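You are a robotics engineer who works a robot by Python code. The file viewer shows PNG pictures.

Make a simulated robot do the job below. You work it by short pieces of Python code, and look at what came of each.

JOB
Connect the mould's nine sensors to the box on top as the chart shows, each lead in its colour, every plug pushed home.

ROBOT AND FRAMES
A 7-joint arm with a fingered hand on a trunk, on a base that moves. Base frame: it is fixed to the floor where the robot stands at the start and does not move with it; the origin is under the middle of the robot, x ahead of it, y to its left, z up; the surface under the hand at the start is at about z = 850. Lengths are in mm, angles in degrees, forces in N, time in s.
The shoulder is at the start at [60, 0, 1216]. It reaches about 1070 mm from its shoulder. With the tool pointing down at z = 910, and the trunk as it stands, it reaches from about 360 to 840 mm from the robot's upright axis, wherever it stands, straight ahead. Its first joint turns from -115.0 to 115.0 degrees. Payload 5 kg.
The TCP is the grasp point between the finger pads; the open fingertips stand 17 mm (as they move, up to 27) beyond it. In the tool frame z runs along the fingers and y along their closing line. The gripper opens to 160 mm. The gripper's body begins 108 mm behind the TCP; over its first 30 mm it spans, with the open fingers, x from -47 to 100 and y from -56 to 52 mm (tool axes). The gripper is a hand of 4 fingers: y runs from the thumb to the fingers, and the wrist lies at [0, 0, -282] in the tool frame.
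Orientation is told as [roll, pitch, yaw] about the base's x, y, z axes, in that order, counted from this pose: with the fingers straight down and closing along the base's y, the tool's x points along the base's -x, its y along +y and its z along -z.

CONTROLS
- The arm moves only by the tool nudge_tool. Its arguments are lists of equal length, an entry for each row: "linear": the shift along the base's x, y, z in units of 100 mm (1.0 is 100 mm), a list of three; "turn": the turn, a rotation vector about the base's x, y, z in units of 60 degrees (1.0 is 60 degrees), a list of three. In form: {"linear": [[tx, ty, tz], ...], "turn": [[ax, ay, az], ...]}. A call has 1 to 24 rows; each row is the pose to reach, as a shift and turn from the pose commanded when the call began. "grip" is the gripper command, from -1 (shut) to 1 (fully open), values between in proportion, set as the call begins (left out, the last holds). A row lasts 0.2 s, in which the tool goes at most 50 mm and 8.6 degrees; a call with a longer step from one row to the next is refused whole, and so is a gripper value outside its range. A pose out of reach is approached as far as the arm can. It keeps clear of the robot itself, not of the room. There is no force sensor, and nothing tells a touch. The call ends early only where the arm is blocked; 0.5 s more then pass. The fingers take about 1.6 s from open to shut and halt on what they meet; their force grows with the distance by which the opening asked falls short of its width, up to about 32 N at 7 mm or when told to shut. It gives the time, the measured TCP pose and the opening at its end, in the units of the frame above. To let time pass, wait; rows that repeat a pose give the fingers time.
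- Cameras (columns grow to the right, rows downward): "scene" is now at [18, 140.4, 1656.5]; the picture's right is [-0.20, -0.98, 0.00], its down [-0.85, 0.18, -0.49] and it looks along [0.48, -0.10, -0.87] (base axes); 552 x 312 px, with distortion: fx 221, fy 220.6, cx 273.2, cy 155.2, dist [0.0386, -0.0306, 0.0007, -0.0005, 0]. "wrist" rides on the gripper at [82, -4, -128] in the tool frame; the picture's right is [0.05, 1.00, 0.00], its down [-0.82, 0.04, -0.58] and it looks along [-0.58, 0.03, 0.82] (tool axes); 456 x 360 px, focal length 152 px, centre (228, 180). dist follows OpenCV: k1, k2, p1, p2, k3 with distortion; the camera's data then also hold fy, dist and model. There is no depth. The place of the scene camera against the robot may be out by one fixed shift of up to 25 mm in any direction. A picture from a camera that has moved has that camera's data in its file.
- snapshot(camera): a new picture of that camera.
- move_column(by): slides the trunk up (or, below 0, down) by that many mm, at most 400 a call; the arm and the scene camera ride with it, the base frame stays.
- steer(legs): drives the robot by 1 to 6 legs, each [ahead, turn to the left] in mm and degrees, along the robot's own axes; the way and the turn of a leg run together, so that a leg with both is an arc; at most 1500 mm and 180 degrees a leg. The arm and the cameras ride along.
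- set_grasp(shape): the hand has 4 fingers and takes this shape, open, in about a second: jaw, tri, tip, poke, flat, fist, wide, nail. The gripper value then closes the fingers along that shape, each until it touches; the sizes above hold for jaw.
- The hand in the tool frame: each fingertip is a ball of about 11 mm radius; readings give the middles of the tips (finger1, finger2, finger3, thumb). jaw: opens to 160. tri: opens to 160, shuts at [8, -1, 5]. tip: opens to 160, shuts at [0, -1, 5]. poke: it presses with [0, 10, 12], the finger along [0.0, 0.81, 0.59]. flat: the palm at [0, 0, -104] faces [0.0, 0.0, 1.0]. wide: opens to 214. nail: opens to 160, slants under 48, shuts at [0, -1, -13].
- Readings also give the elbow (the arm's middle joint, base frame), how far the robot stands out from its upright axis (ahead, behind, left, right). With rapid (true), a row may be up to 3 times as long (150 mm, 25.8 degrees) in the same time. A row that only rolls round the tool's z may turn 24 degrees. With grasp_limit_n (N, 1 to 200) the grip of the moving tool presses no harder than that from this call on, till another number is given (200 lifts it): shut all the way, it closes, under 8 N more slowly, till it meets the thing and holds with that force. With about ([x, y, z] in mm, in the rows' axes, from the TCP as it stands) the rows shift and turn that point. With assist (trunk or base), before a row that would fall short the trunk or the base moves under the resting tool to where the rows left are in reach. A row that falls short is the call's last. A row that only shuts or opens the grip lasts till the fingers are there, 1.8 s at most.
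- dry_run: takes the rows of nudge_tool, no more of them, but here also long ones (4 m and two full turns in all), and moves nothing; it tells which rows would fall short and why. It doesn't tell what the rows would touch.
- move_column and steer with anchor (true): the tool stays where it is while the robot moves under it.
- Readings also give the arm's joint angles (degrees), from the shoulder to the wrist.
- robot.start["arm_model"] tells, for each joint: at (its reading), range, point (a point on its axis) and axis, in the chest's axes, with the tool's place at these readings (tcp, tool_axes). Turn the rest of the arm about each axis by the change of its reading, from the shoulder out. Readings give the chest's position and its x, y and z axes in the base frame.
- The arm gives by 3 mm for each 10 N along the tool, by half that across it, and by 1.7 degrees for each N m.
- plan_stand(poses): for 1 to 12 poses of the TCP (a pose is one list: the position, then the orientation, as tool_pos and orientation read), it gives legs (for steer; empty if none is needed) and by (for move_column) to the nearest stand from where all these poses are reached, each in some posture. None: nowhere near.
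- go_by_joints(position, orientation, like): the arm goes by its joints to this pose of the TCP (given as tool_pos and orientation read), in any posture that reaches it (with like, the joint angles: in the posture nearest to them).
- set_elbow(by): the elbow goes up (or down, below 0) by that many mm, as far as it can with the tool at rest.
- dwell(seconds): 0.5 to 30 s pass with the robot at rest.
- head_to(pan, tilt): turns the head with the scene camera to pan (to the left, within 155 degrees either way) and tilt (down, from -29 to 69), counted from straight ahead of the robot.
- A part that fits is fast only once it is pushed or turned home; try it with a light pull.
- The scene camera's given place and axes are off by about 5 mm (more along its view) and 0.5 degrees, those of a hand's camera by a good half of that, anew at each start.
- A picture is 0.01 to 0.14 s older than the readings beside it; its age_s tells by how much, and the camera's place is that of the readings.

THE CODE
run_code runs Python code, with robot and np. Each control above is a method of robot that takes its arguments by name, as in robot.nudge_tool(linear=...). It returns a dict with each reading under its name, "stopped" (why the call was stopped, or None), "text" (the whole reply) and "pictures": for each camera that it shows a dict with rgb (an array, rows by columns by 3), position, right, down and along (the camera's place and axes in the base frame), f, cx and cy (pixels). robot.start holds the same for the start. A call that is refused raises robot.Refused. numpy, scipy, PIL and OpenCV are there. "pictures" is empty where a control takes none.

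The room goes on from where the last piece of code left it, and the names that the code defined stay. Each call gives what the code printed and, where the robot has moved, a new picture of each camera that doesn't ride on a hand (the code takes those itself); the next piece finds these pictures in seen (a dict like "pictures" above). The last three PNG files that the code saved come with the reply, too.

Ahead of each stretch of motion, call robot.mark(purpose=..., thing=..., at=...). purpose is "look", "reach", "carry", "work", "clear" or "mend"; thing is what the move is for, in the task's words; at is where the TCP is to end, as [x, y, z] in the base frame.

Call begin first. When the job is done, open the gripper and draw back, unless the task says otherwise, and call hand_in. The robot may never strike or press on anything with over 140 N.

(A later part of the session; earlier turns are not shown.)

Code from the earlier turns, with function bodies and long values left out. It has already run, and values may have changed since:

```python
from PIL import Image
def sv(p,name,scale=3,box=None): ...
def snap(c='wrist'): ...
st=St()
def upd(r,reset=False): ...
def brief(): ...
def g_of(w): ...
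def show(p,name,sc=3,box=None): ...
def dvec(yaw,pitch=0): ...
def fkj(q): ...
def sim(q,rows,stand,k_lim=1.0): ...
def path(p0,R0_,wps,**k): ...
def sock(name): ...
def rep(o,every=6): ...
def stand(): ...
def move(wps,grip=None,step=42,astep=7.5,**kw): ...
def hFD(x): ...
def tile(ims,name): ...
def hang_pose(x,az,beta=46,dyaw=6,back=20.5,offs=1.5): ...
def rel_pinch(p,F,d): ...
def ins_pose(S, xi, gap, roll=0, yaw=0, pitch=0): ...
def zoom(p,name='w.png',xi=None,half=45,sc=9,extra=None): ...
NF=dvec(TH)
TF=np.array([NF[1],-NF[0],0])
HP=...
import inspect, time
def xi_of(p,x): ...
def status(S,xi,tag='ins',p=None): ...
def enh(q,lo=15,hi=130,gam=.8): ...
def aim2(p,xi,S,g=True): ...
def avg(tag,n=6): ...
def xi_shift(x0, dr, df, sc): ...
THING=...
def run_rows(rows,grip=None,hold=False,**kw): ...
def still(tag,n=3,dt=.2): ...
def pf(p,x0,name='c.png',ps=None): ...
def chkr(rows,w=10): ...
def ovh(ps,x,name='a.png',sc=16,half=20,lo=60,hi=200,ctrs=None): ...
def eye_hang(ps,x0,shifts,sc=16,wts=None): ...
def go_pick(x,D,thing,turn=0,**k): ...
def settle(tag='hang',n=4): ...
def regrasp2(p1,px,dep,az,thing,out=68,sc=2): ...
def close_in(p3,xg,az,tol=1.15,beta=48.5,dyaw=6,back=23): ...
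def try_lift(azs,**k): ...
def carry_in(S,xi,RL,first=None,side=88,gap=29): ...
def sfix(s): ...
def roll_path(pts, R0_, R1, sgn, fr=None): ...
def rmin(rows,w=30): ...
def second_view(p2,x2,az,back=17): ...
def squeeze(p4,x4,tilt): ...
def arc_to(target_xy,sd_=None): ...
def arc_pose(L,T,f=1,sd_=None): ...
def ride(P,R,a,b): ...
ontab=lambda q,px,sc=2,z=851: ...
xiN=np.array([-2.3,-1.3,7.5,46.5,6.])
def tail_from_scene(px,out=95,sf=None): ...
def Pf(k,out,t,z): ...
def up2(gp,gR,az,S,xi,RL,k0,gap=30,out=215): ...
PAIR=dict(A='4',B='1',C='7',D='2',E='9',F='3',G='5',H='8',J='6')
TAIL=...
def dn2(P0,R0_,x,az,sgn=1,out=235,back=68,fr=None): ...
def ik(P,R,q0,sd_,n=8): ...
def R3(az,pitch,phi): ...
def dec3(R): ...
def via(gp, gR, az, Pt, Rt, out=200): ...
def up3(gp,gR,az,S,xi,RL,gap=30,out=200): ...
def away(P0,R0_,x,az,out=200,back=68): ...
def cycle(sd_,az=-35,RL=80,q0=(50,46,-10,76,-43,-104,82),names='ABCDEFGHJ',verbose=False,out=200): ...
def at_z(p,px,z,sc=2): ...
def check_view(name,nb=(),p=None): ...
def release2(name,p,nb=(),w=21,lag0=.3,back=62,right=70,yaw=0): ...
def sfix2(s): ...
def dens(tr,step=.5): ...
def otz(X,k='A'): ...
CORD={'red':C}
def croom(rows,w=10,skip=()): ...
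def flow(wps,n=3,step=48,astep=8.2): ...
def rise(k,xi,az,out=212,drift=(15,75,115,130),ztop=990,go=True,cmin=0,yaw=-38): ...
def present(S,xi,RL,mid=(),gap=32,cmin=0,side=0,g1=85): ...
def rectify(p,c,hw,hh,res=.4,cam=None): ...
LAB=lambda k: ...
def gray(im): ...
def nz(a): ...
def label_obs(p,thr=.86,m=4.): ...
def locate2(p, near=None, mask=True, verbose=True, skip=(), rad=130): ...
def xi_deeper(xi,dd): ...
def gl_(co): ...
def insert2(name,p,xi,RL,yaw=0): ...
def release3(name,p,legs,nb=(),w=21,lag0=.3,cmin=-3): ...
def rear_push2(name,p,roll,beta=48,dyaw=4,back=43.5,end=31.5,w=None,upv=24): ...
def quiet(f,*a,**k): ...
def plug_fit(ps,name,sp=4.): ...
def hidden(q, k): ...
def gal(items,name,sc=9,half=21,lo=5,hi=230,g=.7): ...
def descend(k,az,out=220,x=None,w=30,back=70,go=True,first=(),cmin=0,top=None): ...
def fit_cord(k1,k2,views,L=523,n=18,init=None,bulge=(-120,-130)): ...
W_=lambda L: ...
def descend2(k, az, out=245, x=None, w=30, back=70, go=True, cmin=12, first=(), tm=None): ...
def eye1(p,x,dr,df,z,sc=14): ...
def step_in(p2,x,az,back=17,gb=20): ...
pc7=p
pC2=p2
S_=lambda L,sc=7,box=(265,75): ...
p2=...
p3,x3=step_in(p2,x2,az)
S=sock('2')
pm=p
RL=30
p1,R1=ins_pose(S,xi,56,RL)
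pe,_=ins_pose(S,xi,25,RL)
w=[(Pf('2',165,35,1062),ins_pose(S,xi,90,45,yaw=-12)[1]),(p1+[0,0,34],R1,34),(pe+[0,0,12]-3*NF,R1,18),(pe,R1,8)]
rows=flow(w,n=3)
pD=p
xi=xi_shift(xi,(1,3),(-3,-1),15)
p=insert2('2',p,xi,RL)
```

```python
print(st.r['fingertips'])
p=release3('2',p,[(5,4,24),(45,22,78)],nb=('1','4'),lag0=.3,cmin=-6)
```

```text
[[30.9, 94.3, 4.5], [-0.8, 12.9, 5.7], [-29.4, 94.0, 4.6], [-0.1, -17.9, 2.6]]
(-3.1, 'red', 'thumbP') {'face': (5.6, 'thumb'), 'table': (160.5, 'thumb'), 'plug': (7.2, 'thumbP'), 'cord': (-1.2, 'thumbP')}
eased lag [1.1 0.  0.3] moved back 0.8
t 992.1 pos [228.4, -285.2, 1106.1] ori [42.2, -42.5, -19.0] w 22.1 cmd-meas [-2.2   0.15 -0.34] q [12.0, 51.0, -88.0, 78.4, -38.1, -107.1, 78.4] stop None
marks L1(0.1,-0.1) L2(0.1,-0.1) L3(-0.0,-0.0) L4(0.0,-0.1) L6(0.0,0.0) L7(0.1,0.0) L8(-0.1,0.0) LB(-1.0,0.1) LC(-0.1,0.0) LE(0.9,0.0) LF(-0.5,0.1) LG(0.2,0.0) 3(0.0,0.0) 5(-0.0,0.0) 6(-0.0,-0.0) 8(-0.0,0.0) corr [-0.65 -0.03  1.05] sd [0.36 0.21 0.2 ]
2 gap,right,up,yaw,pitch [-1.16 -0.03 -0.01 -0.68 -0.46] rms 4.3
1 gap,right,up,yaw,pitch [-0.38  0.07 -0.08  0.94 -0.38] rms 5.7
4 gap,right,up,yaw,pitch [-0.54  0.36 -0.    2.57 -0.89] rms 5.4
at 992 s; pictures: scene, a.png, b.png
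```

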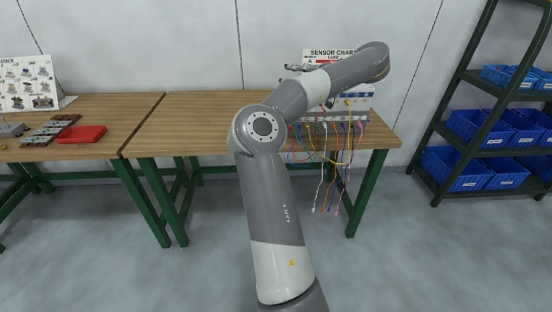

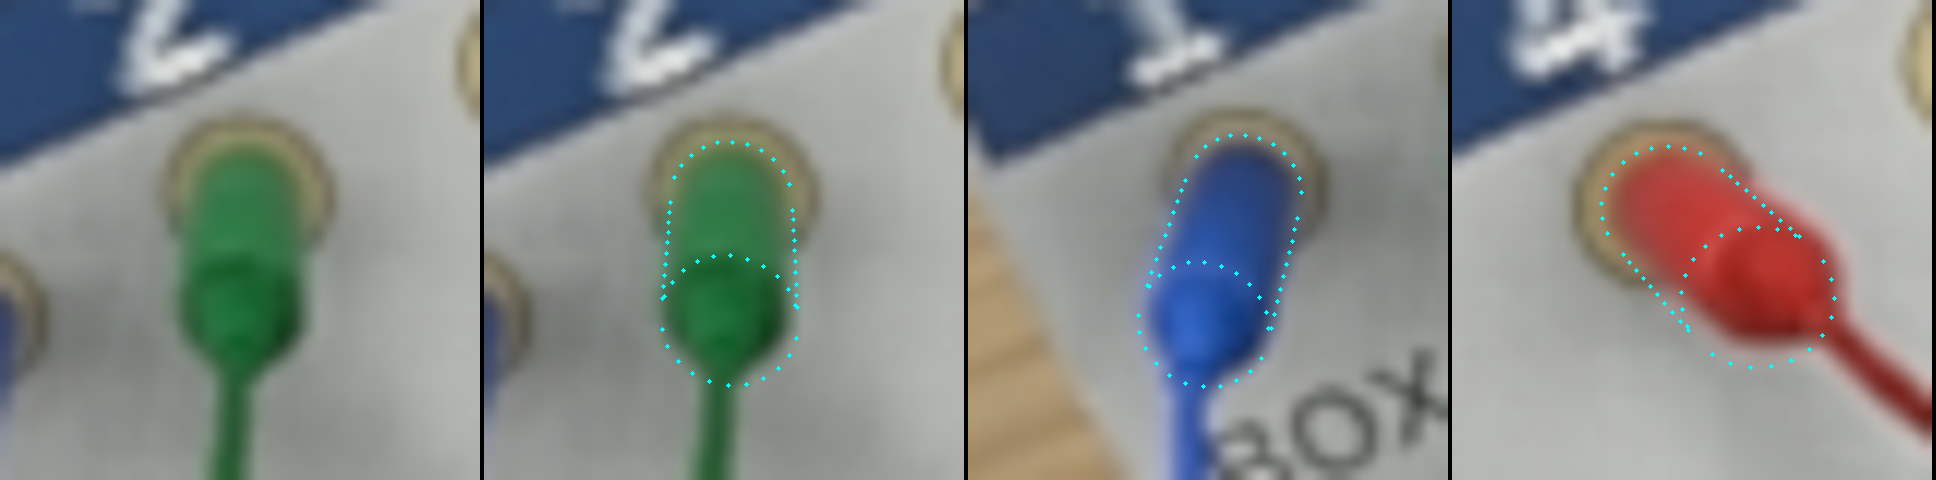

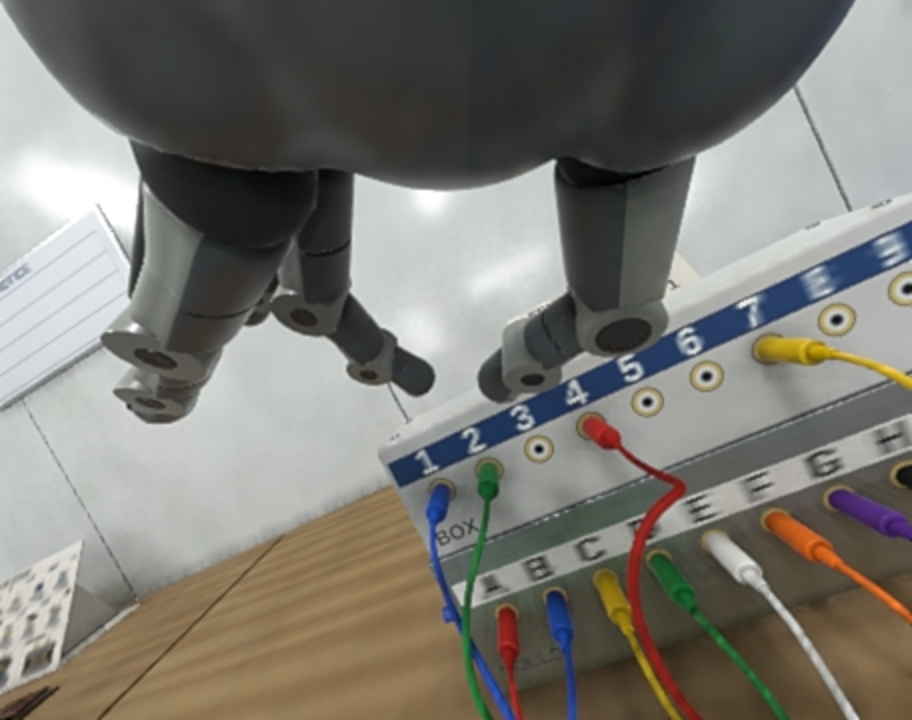

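```python
pc2=p
def rise_wps(k,gp,gR,az,xi,out,drift,ztop,yaw=-38):
    Rh=ins_pose(sock(k),xi,90,80,yaw=yaw)[1]; a,b=dec3(gR),dec3(Rh)
    O=lambda sa,sp,sr:R3(a[0]+(b[0]-a[0])*sa,a[1]+(b[1]-a[1])*sp,a[2]+(b[2]-a[2])*sr); zl=gp[2]+165
    return [(Pf(k,out-40,drift[0],zl),O(.05,.35,.15)),(Pf(k,out,drift[1],(zl+880)/2),O(.35,.75,.55)),(Pf(k,out,drift[2],880),O(.75,1,.9)),(Pf(k,out-12,drift[3],ztop),Rh)]
def cyc(sd_,q,P,R,seq,out=240):
    for k,az_,RL_,dr in seq:
        gp,gR=hang_pose(np.array([*TAIL[k],0,0]),az_,beta=48.5,dyaw=6,back=21.5,offs=.7); t0=(P-sock(k))@TF
        w=rise_wps(k,gp,gR,az_,xiN,out,(-35,-25+t0*.15,t0*.45,t0*.8),1020)[::-1]+[(gp-70*dvec(az_),gR),(gp,gR)]
        o=sim(q,path(P,R,w),sd_); S9=sock(PAIR[k])
        w2=[(gp-48*dvec(az_)+[0,0,45],gR)]+rise_wps(k,gp,gR,az_,xiN,out,dr,1020)+[ins_pose(S9,xiN,85,RL_),ins_pose(S9,xiN,-12,RL_)]
        o2=sim(o[-1][0],path(gp,gR,w2),sd_); P,R=w2[-1][:2]; w3=[(P-70*NF+50*TF,R)]; o3=sim(o2[-1][0],path(P,R,w3),sd_); q=o3[-1][0]; P=w3[0][0]
        Q=np.array([a[0] for a in o+o2+o3]); print(k,len(o),len(o2),'grasp',o[-1][0].round(),'ins',o2[-1][0].round(),'err %.0f q4 %.0f..%.0f |q6| %.0f..%.0f'%(max(a[1] for a in o+o2+o3),Q[:,3].min(),Q[:,3].max(),abs(Q[:,5]).min(),abs(Q[:,5]).max()))
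TAIL['H']=[221,-505,480]
seq=[('E',-38,55,(40,120,165,185)),('F',-38,85,(0,35,50,30)),('G',-38,70,(0,35,50,30)),('J',-38,85,(-30,-10,0,-20)),('H',-38,85,(0,40,60,60))]
cyc(stand(),st.r['joint angles'],st.cp,st.cR,seq)
print()
sd2=(-567,-298,5,954); q_=np.array(st.r['joint angles']); q_[0]-=37; q_,e=ik(st.cp,st.cR,q_,sd2); cyc(sd2,q_,st.cp,st.cR,seq)
```

```text
E 33 33 grasp [ 36.  87.  -7.  66.  96. -28.  46.] ins [  73.   75.  -61.   13.  -16. -108.  103.] err 25 q4 13..143 |q6| 28..130
F 31 32 grasp [ 40.  88.  -9.  64.  93. -24.  43.] ins [  39.   57.  -46.   72.  -11. -118.   99.] err 0 q4 36..134 |q6| 24..129
G 30 32 grasp [ 41.  89. -13.  62.  95. -20.  40.] ins [  48.   61.  -51.   57.  -17. -117.   99.] err 0 q4 57..138 |q6| 18..129
J 30 32 grasp [ 37.  93. -27.  62.  92.  -8.  49.] ins [  57.   65.  -40.   48.  -14. -118.  108.] err 0 q4 48..130 |q6| 8..132
H 30 32 grasp [ 30.  82. -36.  75.  68.   1.  72.] ins [  75.   81.  -34.   10.  -22. -106.  117.] err 7 q4 3..133 |q6| 1..129

E 33 33 grasp [ -6.  85.  -8.  70.  96. -30.  50.] ins [  34.   75.  -68.   13.   -8. -110.  105.] err 4 q4 13..147 |q6| 30..136
F 31 32 grasp [ -2.  86. -11.  68.  92. -25.  50.] ins [  -6.   56.  -53.   80.   -4. -122.  101.] err 0 q4 54..138 |q6| 24..133
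G 30 32 grasp [ -2.  87. -17.  67.  93. -19.  49.] ins [   1.   61.  -61.   67.   -8. -123.  100.] err 0 q4 67..142 |q6| 18..135
J 30 32 grasp [ -5.  91. -28.  68.  79.  -9.  66.] ins [  12.   62.  -47.   61.   -6. -124.  108.] err 0 q4 61..135 |q6| 9..137
H 30 32 grasp [-11.  79. -34.  80.  65.  -3.  77.] ins [  26.   70.  -40.   39.  -12. -119.  112.] err 0 q4 39..138 |q6| 3..135
at 992 s; pictures: none, as the robot has not moved
```

```python
def elbow_to(q,P,R,sd_,extra=0):
    # swivel the elbow to its highest place (and 'extra' degrees on)
    q=np.array(q,float); best=None
    for sg in (1,-1):
        qq=q.copy(); nprev=None; zs=[]
        for i in range(70):
            J=fkj(qq)[2]; n=np.linalg.svd(J)[2][-1]; n=n*(sg if nprev is None else 1)*(np.sign(n[2]) if nprev is None else np.sign(n@nprev)); nprev=n
            o=sim(qq+n*3,[(P,R)],sd_)[0]; qq=o[0]; zs.append((o[2][2],qq.copy()))
            if len(zs)>1+extra and zs[-1-extra][0]<zs[-2-extra][0]: break
        if best is None or max(z for z,_ in zs)>best[0]: best=(max(z for z,_ in zs),zs[-1][1])
    return best[1]
def cyc(sd_,q,P,R,seq,out=238,lift=True):
    for k,az_,RL_,dr in seq:
        if lift: q=elbow_to(q,P,R,sd_)
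        gp,gR=hang_pose(np.array([*TAIL[k],0,0]),az_,beta=48.5,dyaw=6,back=21.5,offs=.7); t0=(P-sock(k))@TF
        w=rise_wps(k,gp,gR,az_,xiN,out,(-35,-25+t0*.15,t0*.45,t0*.8),1020)[::-1]+[(gp-70*dvec(az_),gR),(gp,gR)]
        o=sim(q,path(P,R,w),sd_); S9=sock(PAIR[k])
        w2=[(gp-48*dvec(az_)+[0,0,45],gR)]+rise_wps(k,gp,gR,az_,xiN,out,dr,1020)+[ins_pose(S9,xiN,85,RL_),ins_pose(S9,xiN,-8,RL_)]
        o2=sim(o[-1][0],path(gp,gR,w2),sd_); P,R=w2[-1][:2]; w3=[(P-70*NF+40*TF,R)]; o3=sim(o2[-1][0],path(P,R,w3),sd_); q=o3[-1][0]; P=w3[0][0]
        Q=np.array([a[0] for a in o+o2+o3]); print(k,'grasp',o[-1][0].round(),'ins',o2[-1][0].round(),'err %.0f q4 %.0f..%.0f |q6| %.0f..%.0f'%(max(a[1] for a in o+o2+o3),Q[:,3].min(),Q[:,3].max(),abs(Q[:,5]).min(),abs(Q[:,5]).max()))
        lift=False
seq=[('E',-42,42,(40,120,165,185)),('F',-45,85,(0,35,50,30)),('G',-45,70,(0,35,50,30)),('J',-45,85,(-30,-10,0,-20)),('H',-45,85,(0,40,60,60))]
for sd2 in [(-567,-298,5,954),(-567,-298,-20,954)]:
    q_=np.array(st.r['joint angles']); q_[0]-=42-sd2[2]; q_,e=ik(st.cp,st.cR,q_,sd2); cyc(sd2,q_,st.cp,st.cR,seq); print()
print(elbow_to(st.r['joint angles'],st.cp,st.cR,stand()).round())
```

```text
E grasp [ 25.  96.  43.  67.  73. -69.  45.] ins [ 36.  61.  -8.  28. -82. -96.  84.] err 3 q4 28..147 |q6| 48..112
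F grasp [ 30.  99.  46.  63.  71. -69.  41.] ins [ 33.  44.  11.  81. -60. -83.  70.] err 0 q4 58..138 |q6| 69..107
G grasp [ 32.  98.  45.  63.  70. -66.  38.] ins [ 35.  46.   7.  68. -73. -84.  73.] err 0 q4 63..143 |q6| 66..106
J grasp [ 36.  98.  44.  64.  67. -62.  37.] ins [ 41.  54.  13.  62. -67. -91.  83.] err 0 q4 62..136 |q6| 62..97
H grasp [ 38.  84.  42.  77.  76. -65.  38.] ins [ 45.  65.  17.  41. -73. -96.  96.] err 0 q4 41..138 |q6| 65..102

E grasp [ -4.  96.  42.  65.  76. -70.  46.] ins [  8.  56. -11.  37. -81. -92.  80.] err 5 q4 37..147 |q6| 45..112
F grasp [  1.  98.  44.  62.  74. -69.  42.] ins [  4.  43.   9.  82. -58. -82.  68.] err 0 q4 62..139 |q6| 69..107
G grasp [  4.  97.  43.  62.  73. -66.  40.] ins [  6.  45.   4.  71. -70. -83.  72.] err 0 q4 62..144 |q6| 66..106
J grasp [  8.  98.  42.  63.  70. -63.  39.] ins [ 12.  52.   9.  65. -63. -91.  81.] err 0 q4 63..138 |q6| 63..98
H grasp [  9.  83.  39.  76.  79. -64.  40.] ins [ 17.  62.  12.  47. -68. -95.  93.] err 0 q4 47..139 |q6| 64..102

[  61.   23.    3.   79. -109.  -59.   66.]
at 992 s; pictures: none, as the robot has not moved
```

```python
s2=seen['scene'] if 'scene' in seen else snap('scene'); sv(s2,'b.png',7,(265,75,385,225))
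az=-42; x0=np.array([*TAIL['E'],0,0.]); gp,gR=hang_pose(x0,az,beta=48.5,dyaw=6,back=21.5,offs=.7)
robot.mark(purpose='reach',thing=THING['E'],at=list(gp))
r=robot.set_elbow(by=200); upd(r); brief()
wd=rise_wps('E',gp,gR,az,xiN,240,(-35,-25,-15,-20),1030)[::-1]+[(gp-70*dvec(az),gR)]
rows=flow([(Pf('A',165,95,1085),ins_pose(S,xiN,90,50,yaw=-15)[1]),wd[0]],n=2)
if chkr(rows,30) and croom(rows,30)[0]>5:
    run_rows(rows,grip=g_of(30),grasp_limit_n=200); brief(); pm=avg('up',2); locate2(pm); show(pm,'a.png',2)
```

```text
t 994.3 pos [228.6, -285.7, 1106.4] ori [42.3, -42.4, -19.2] w 22.0 cmd-meas [-2.4   0.65 -0.64] q [38.2, 24.6, -28.2, 78.5, -92.3, -68.5, 63.9] stop None
9 rows maxerr 0  min|q6| 64  maxstep 10  q4max 133 q1 39..47 q5 -90..-29 q7 41..62 end [ 47.  10. -26. 133. -29. -76.  41.] {'face': (np.float64(66.4), 'thumb'), 'table': (np.float64(195.0), 'thumb'), 'plug': (np.float64(64.8), 'thumb'), 'cord': (np.float64(61.1), 'thumb')}
t 996.5 pos [73.1, -382.5, 1029.2] ori [87.5, -11.1, -77.0] w 30.4 cmd-meas [-0.56  0.92  0.8 ] q [47.2, 10.2, -26.2, 133.2, -28.7, -75.9, 41.3] stop None
marks  corr [0. 0. 0.] sd [0.8 0.8 0.8]
at 997 s; pictures: scene, b.png, a.png
```

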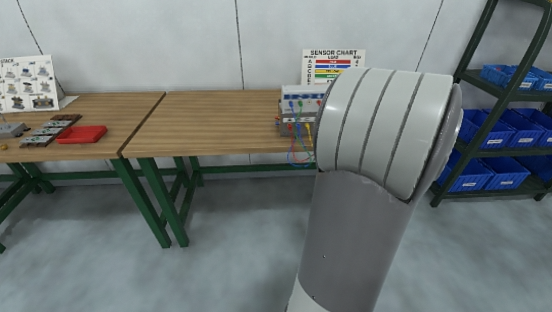

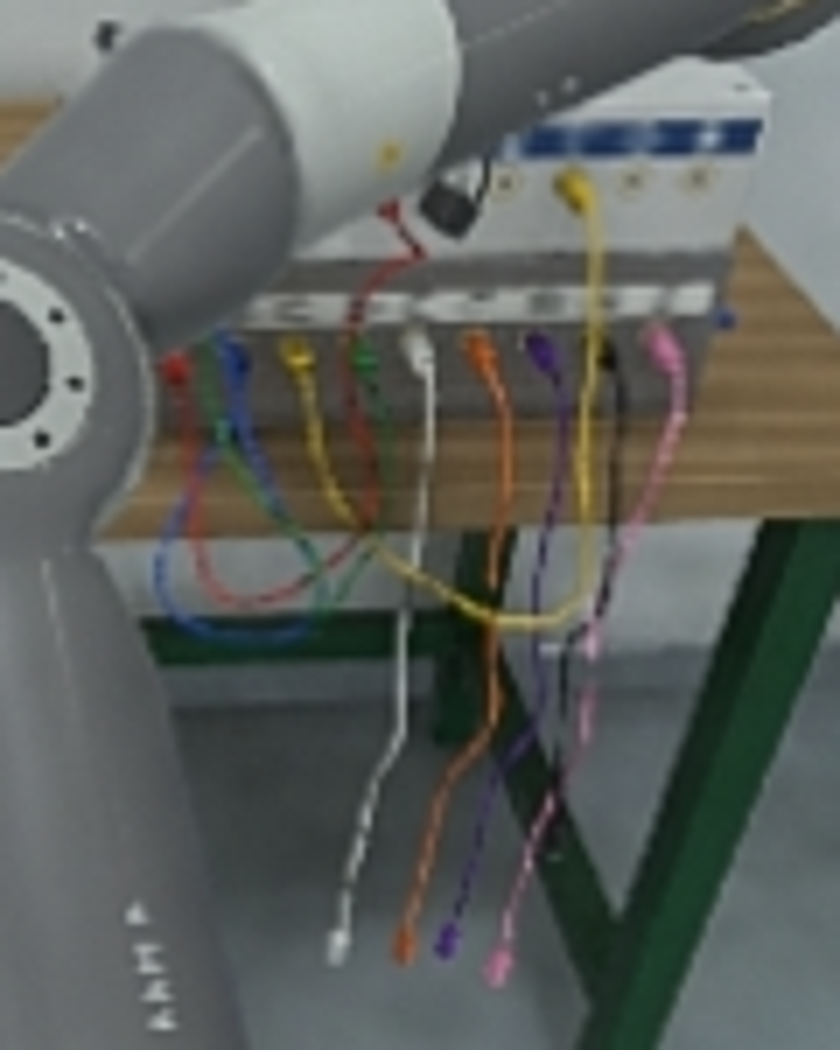

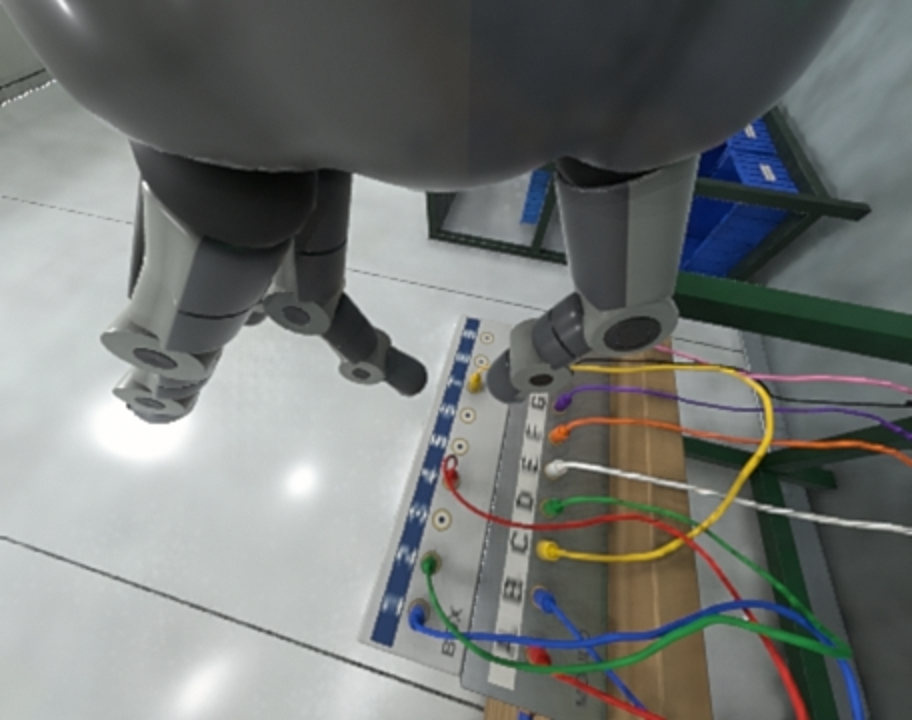

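```python
sf=sfix2(s2)
tg=W_([(432,582),(448,620),(480,653),(530,668),(590,664),(650,645),(700,624),(740,621),(800,638),(848,655),(810,612),(760,567),(700,526),(640,504),(585,500)])
X,C=fit_cord('2','D',[(pm['cam'],tg,True),(sf,S_([(208,345),(212,410),(245,478),(290,535),(320,585),(322,612),(345,580),(372,540),(386,480),(383,410)]),False),(pc2['cam'],W_([(487,505),(478,570),(468,640),(472,700)]),False)]); print(otz(X).T); CORD['green']=C
ty=W_([(485,378),(530,372),(580,368),(660,367),(730,370),(762,395),(769,435),(750,480),(715,522),(670,549),(620,558),(565,553)])
X,C=fit_cord('7','C',[(pm['cam'],ty,True),(sf,S_([(586,208),(597,260),(594,340),(586,430),(584,520),(582,590),(562,617),(530,624),(495,620),(440,590),(390,555),(340,505),(315,440),(303,385)]),True)]); print(otz(X).T); CORD['yellow']=C
rows=flow(wd[1:]); chkr(rows,30); print(croom(rows,30))
```

```text
rms 1.18
[[  39.   66.   90.  101.  111.  122.  135.  147.  160.  168.  166.  147.  146.  138.  119.   92.   64.   39.]
 [  40.   29.   19.    9.   11.   21.   35.   52.   67.   70.   68.   82.   99.  114.  123.  126.  126.  120.]
 [1024. 1013. 1001.  977.  950.  925.  902.  883.  862.  835.  807.  801.  825.  850.  871.  886.  895.  914.]]
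rms 0.67
[[  39.   29.   37.   57.   80.   98.  114.  129.  140.  146.  149.  149.  142.  132.  114.   93.   66.   39.]
 [ 240.  250.  259.  256.  252.  249.  249.  251.  244.  215.  184.  157.  130.  108.   92.   83.   80.   80.]
 [1024.  993.  962.  937.  915.  889.  861.  834.  805.  795.  804.  819.  835.  853.  871.  890.  902.  914.]]
21 rows maxerr 0  min|q6| 59  maxstep 13  q4max 142 q1 46..52 q5 -25..80 q7 36..69 end [ 52.  87.  24.  76.  80. -59.  57.] {'face': (np.float64(86.9), 'thumbP'), 'table': (np.float64(139.1), 'f2'), 'plug': (np.float64(185.1), 'f2'), 'cord': (np.float64(139.6), 'thumb')}
(71.5, 'blue', 'thumb')
at 997 s; pictures: none, as the robot has not moved
```

```python
def arrive(k,wd,x0,w=30,cmin=12):
    rows=flow(wd); ok=chkr(rows,w); c=croom(rows,w); print(c)
    if not(ok and c[0]>cmin): return None,None
    run_rows(rows,grip=g_of(w),grasp_limit_n=200); brief()
    if st.bad: return None,None
    time.sleep(.3); p2=still('pre'); x2,r=pf(p2,x0); print(k,x2,round(r,1)); show(p2,'b.png',2); ovh([p2],x2,lo=10,hi=230,half=26,sc=14); return p2,x2
pD2=p2; pD3=p3; p2,x2=arrive('E',wd[1:],x0)
```

```text
21 rows maxerr 0  min|q6| 59  maxstep 13  q4max 142 q1 46..52 q5 -25..80 q7 36..69 end [ 52.  87.  24.  76.  80. -59.  57.] {'face': (np.float64(86.9), 'thumbP'), 'table': (np.float64(139.1), 'f2'), 'plug': (np.float64(185.1), 'f2'), 'cord': (np.float64(139.6), 'thumb')}
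(71.5, 'blue', 'thumb')
t 1001.1 pos [163.6, -326.3, 398.4] ori [8.1, 41.3, 143.1] w 30.4 cmd-meas [0.38 0.05 1.05] q [51.6, 87.0, 24.1, 75.2, 81.0, -59.2, 56.9] stop None
motion 0.01
E [ 221.63 -376.58  383.57   -2.14    3.25] 5.2
at 1001 s; pictures: scene, c.png, b.png, a.png
```

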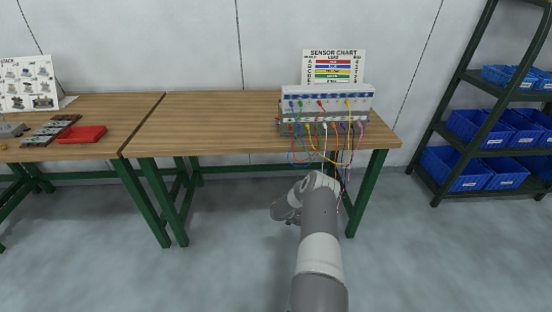

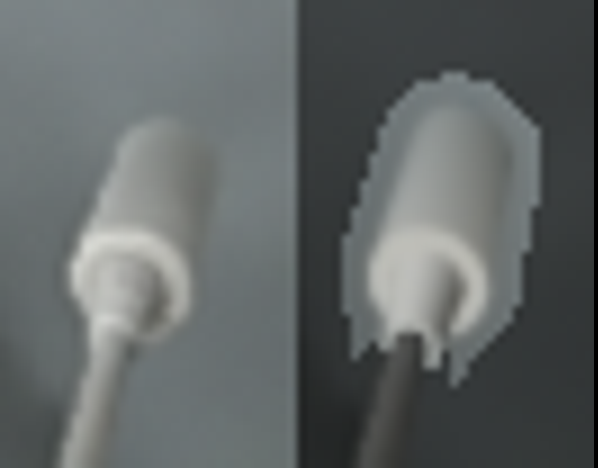

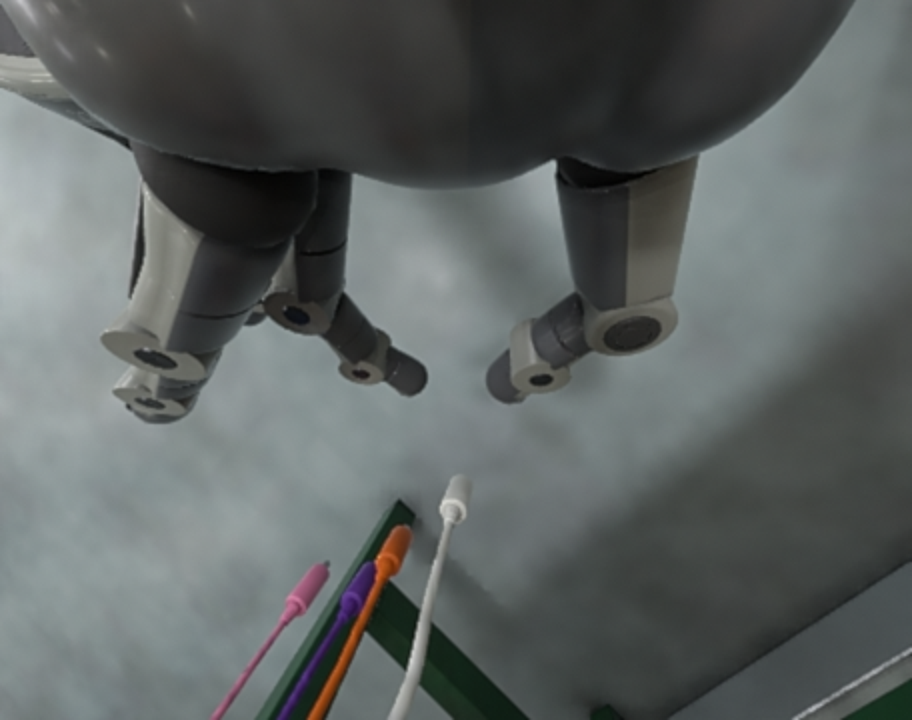

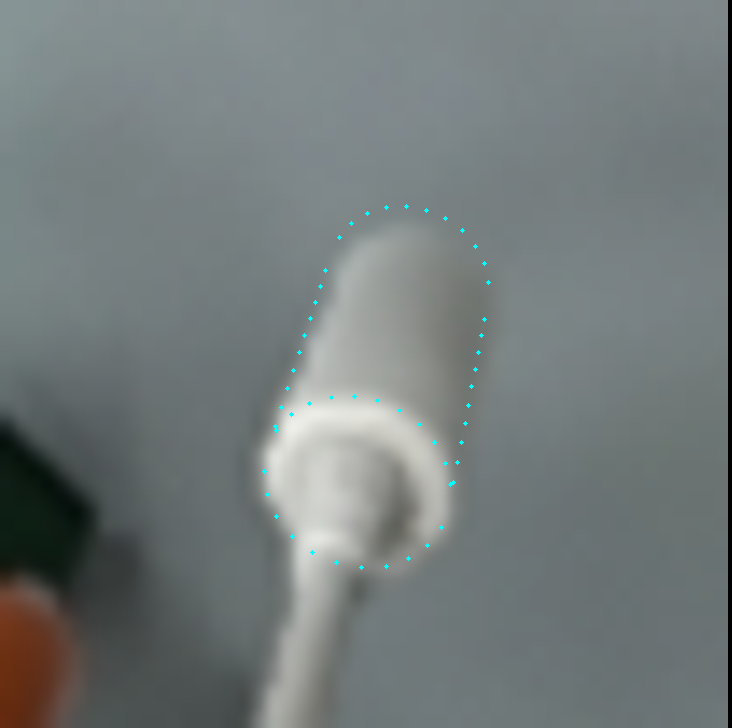

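```python
xe=eye1(p2,x2,(0,2),(3,18),386); print(xe)
p3,x3=step_in(p2,xe,az,gb=21); brief(); ovh([pC2,p2,p3],xe,lo=10,hi=230)
```

```text
[ 221.54 -375.89  386.      0.97    1.19]
view3 [ 222.33 -374.96  387.63   -1.04    5.57] 5.9
t 1002.4 pos [205.8, -362.5, 399.4] ori [6.4, 41.2, 142.4] w 30.4 cmd-meas [-0.55  0.22 -1.29] q [54.4, 89.2, 24.8, 67.3, 80.4, -53.8, 48.0] stop None
at 1002 s; pictures: scene, c.png, a.png
```

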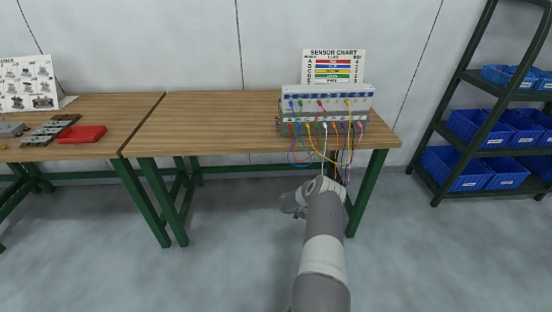

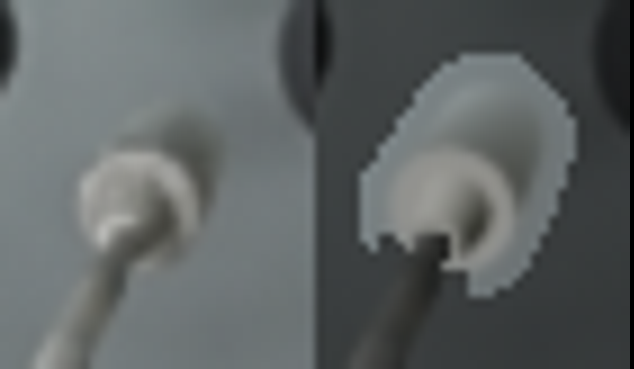

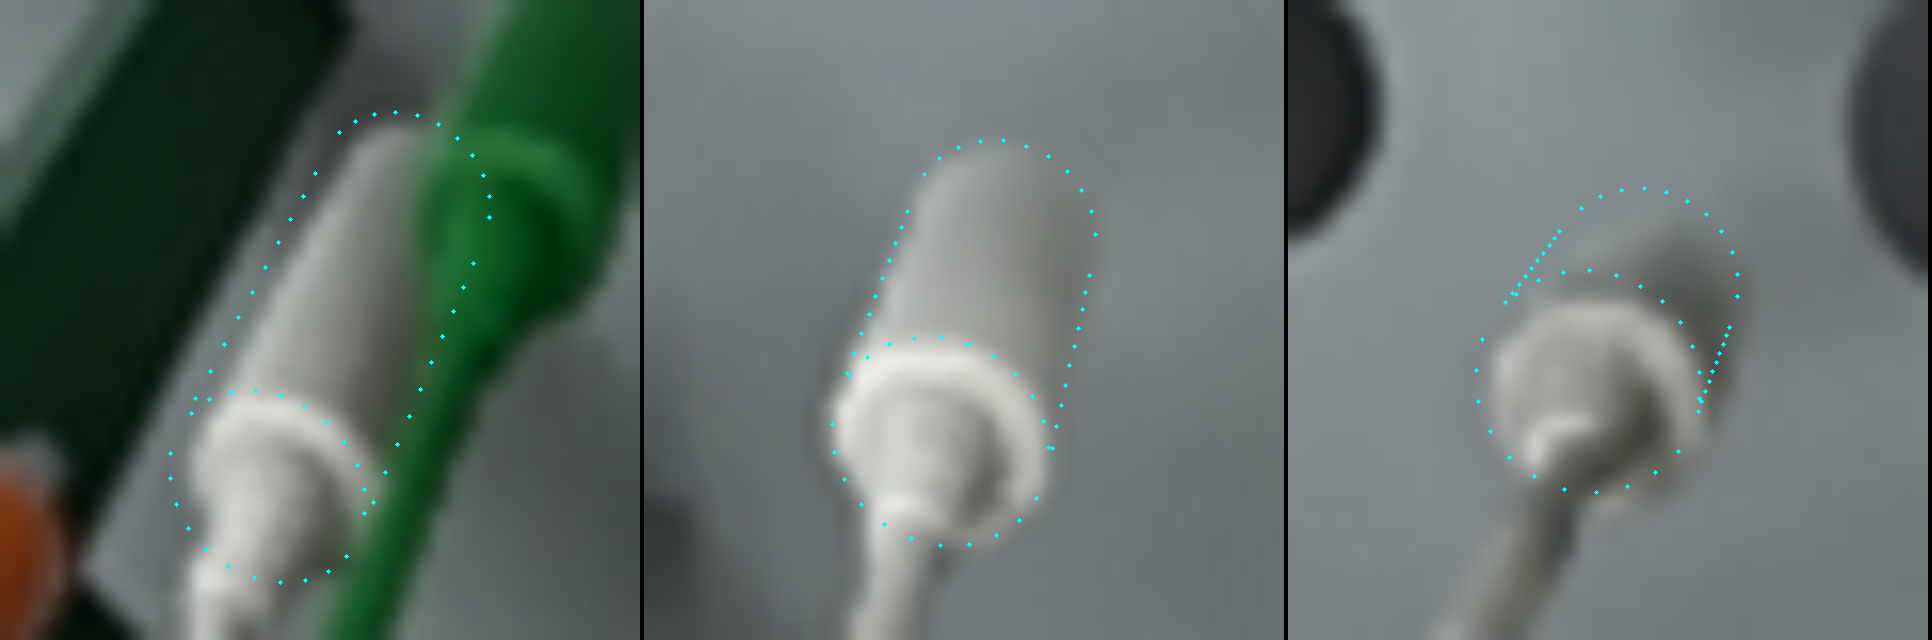

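```python
xg=eye_hang([pC2,p2,p3],xe,[((14,6),(12,12)),((0,3),(2,2)),((10,24),(14,22))],wts=[.4,.7,1]); print(xg)
xg=eye1(p3,xe,(10,24),(14,22),383.5,sc=16); xg[3:]=(xg[3:]+xe[3:])/2; print(xg)
p5,x4,xi=close_in(p3,xg,az,back=20.5)
```

```text
res [-0.02  0.21 -0.09  0.26 -0.32 -0.24 -0.36 -0.34  0.23  0.09  0.28  0.14]
[ 223.44 -377.06  383.41    1.34    1.92]
[ 223.71 -376.89  383.5     1.28    1.58]
[ 223.88 -378.18  383.5    -1.49    2.84] {'back': 19.8, 'pinch_left': -1.5, 'pinch_up': 2.2, 'beta': 45.6, 'dyaw': 5.1}
[ 222.69 -377.56  383.5    -2.69    4.93] {'back': 21.0, 'pinch_left': -0.7, 'pinch_up': -0.8, 'beta': 43.3, 'dyaw': 5.9}
NOT CLOSED
at 1004 s; pictures: scene, c.png, a.png
```

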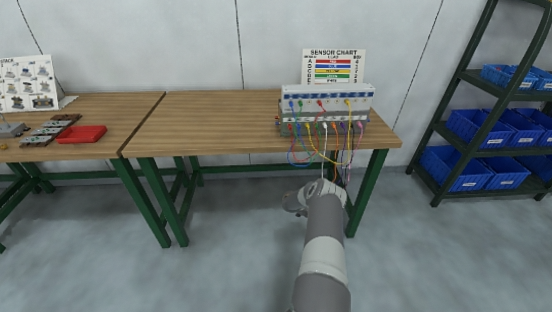

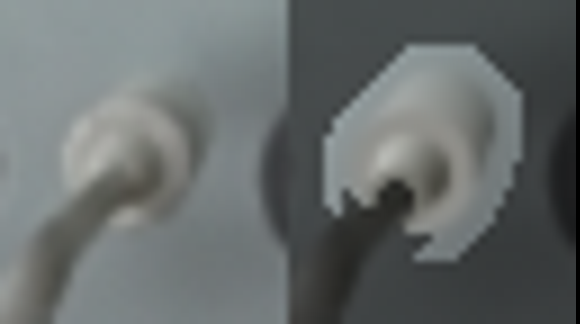

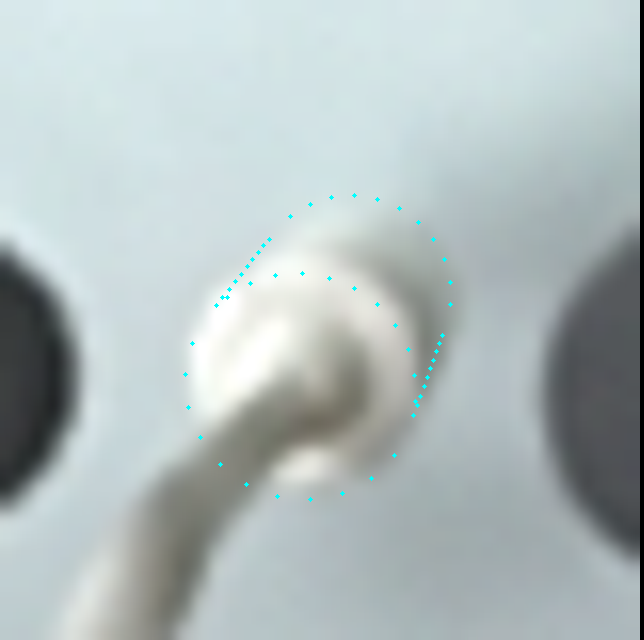

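```python
p4=p5; x4e=eye1(p4,x4,(3,-18),(3,5),383.5,sc=16); print(x4e,rel_pinch(p4,*hFD(x4e)))
def nudge_to(p4,x4e,up=.7):
    rpn=rel_pinch(p4,*hFD(x4e)); F,d=hFD(x4e); l=p4['eR'][:,1]; u=np.cross(d,l); u/=np.linalg.norm(u)
    move([(st.cp+u*(up-rpn['pinch_up'])*1.1,st.cR)],step=3); q=avg('pre3',2); print(rel_pinch(q,*hFD(x4e))); return q
p4=nudge_to(p4,x4e); Image.fromarray(zoom(enh(p4,10,200),None,xi_of(p4,x4e),half=25,sc=12)).save('a.png')
```

```text
[ 222.52 -377.15  383.5    -0.2     2.94] {'back': np.float64(21.0), 'pinch_left': np.float64(-0.5), 'pinch_up': np.float64(-1.6), 'beta': np.float64(46.5), 'dyaw': np.float64(6.1)}
{'back': np.float64(20.4), 'pinch_left': np.float64(0.4), 'pinch_up': np.float64(0.7), 'beta': np.float64(46.5), 'dyaw': np.float64(6.1)}
at 1005 s; pictures: scene, a.png
```

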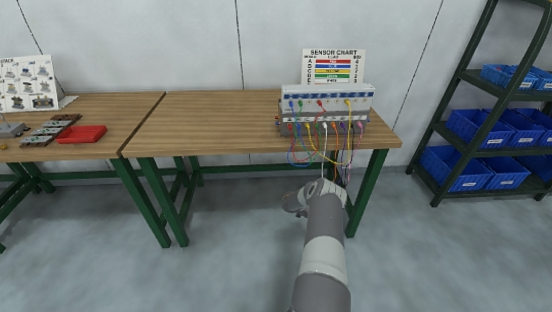

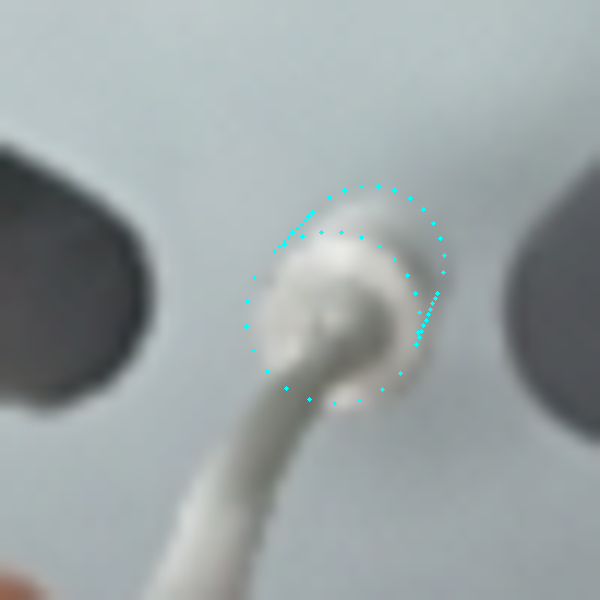

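```python
p5,xi=squeeze(p4,x4e,np.array([1.2,1.6]))
```

```text
t 1006.5 pos [218.4, -376.2, 393.8] ori [5.3, 41.3, 141.7] w 12.0 cmd-meas [-0.41  0.52 -0.15] q [55.0, 90.7, 24.5, 63.7, 80.3, -51.3, 45.3] stop None
[[30.1, 111.4, -3.9], [-0.8, 13.9, 5.5], [-31.0, 108.5, -2.2], [-0.2, -17.2, 2.5]] apart 31.1
[ 0.23 -1.73  6.17 47.46  6.05]
at 1006 s; pictures: scene, a.png
```

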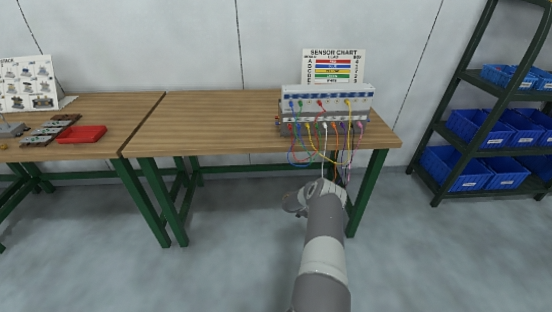

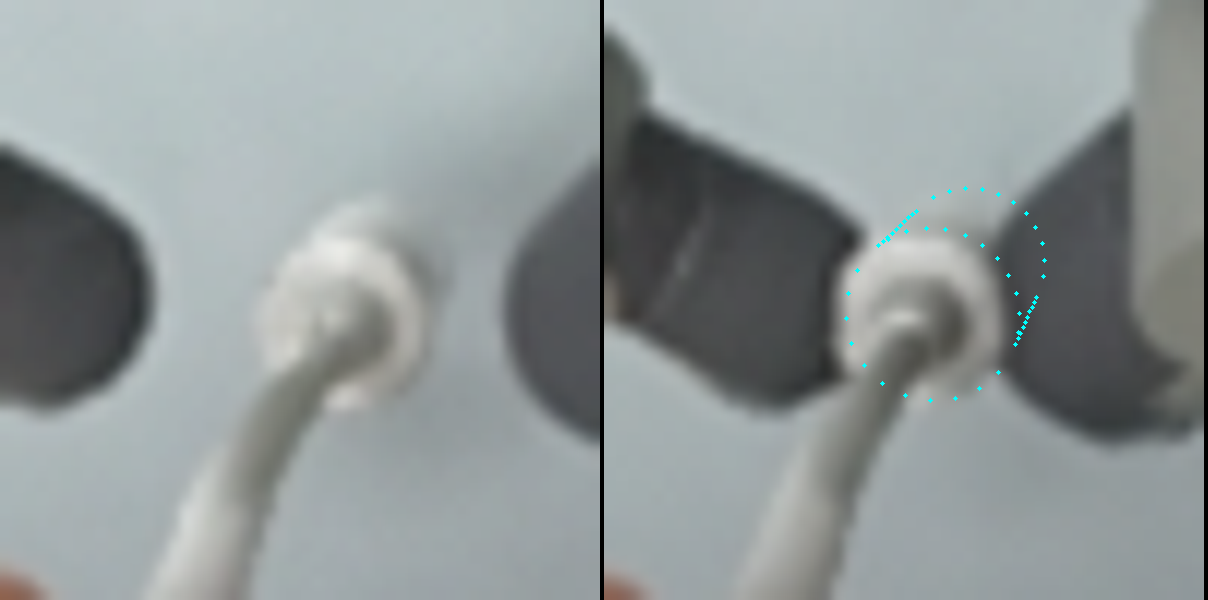

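```python
xi=xi_shift(xi,(-13,4),(-16,7),12); print(xi); pE5=avg('held',6)
def rise(k,xi,az,out=238,drift=(0,40,60,45),ztop=1020,go=True,cmin=12,yaw=-38):
    w=[(st.cp-48*dvec(az)+[0,0,45],st.cR)]+rise_wps(k,st.cp,st.cR,az,xi,out,drift,ztop,yaw)
    rows=flow(w,n=3,step=44); ok=chkr(rows); c=croom(rows); print(c)
    if not(ok and go and c[0]>cmin and len(rows)<=24): return None
    robot.mark(purpose='carry',thing=THING[k],at=list(ins_pose(sock(PAIR[k]),xi,.6,RL)[0]))
    run_rows(rows,hold=True); brief(); p=avg('up',3); show(p,'a.png',2); return p
RL=45; S=sock('9'); p=rise('E',xi,az,out=222,drift=(50,135,175,180),yaw=-30)
if p: tile([zoom(enh(pE5,110,175,1),None,xi,half=20,sc=14),zoom(enh(p,10,230,1),None,xi,half=20,sc=14)],'b.png')
```

```text
[ 0.53 -0.51  6.63 48.26  5.07]
23 rows maxerr 0  min|q6| 53  maxstep 9  q4max 124 q1 55..71 q5 -40..80 q7 48..68 end [ 71.  33. -24. 101. -40. -96.  68.] {'face': (np.float64(51.8), 'thumbP'), 'table': (np.float64(112.5), 'f1'), 'plug': (np.float64(167.4), 'f1'), 'cord': (np.float64(118.5), 'f1')}
(86.6, 'green', 'body')
t 1011.6 pos [119.1, -575.1, 1018.6] ori [87.7, -11.0, -72.5] w 12.2 cmd-meas [-4.8  -2.89  1.4 ] q [71.9, 32.2, -21.9, 102.1, -39.0, -93.4, 65.1] stop None
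at 1012 s; pictures: scene, a.png, b.png
```

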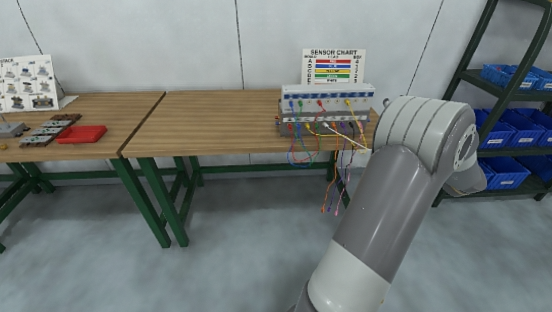

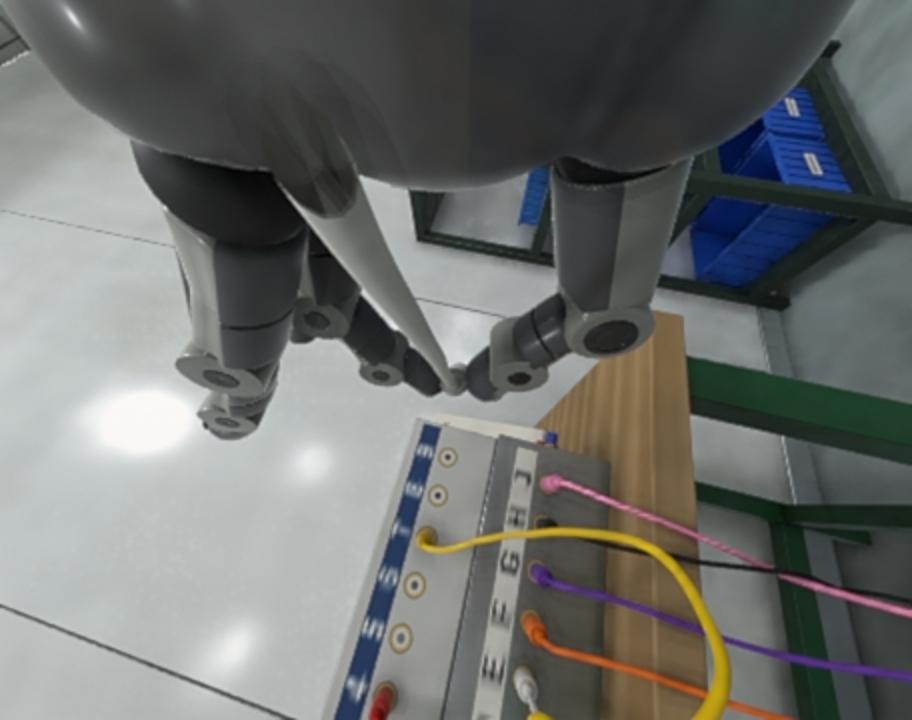

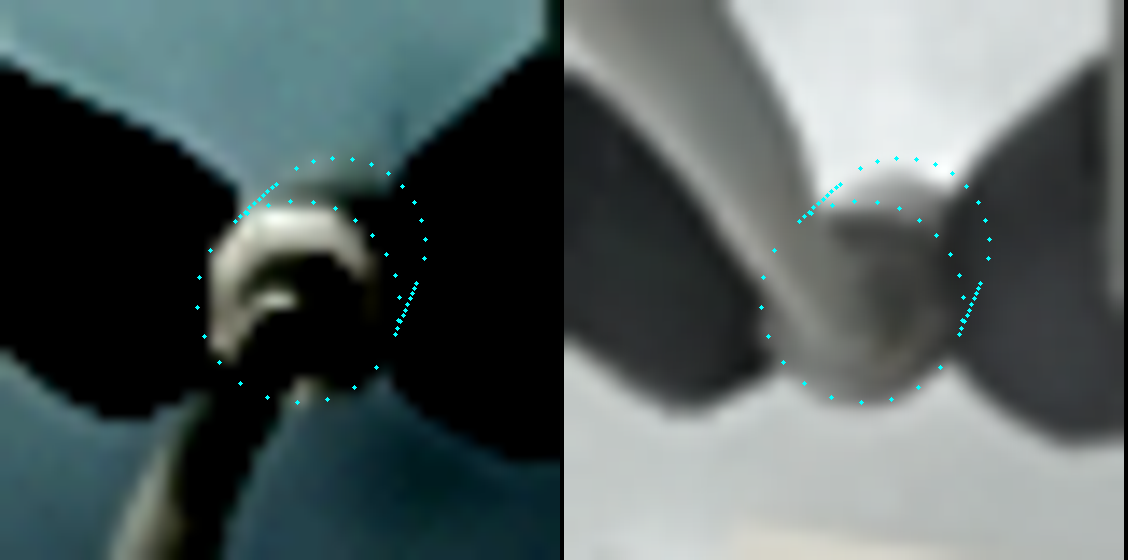

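```python
s=snap('scene'); sv(s,'a.png',6,(270,75,510,225)); pw=p; locate2(pw); show(pw,'b.png',2)
print('camera',otz(pw['cam']['position'],'E'),'dist to E rear',np.linalg.norm(pw['cam']['position']-(sock('E')-39*NF)))
print(HP)
```

```text
marks 5(0.0,0.0) 6(0.0,-0.0) 8(-0.4,0.0) corr [-0.29 -0.7   0.09] sd [0.78 0.61 0.51]
camera [[ 350.  120. 1004.]] dist to E rear 345.01742768956115
[[   0.   25.    5.   12.]
 [   0.  -27.    4.   13.]
 [  30.  123.  -13.   13.]
 [ -30.  123.  -13.   13.]
 [  30.   85.  -60.   16.]
 [ -30.   85.  -60.   16.]
 [   0.  -62.  -48.   18.]
 [   0.   55.  -50.   15.]
 [  91.   -2. -143.   22.]
 [ -52.    0. -143.   20.]
 [   0.    0. -140.   56.]
 [   0.    0. -220.   48.]
 [   0.    0. -282.   55.]]
at 1014 s; pictures: a.png, b.png
```

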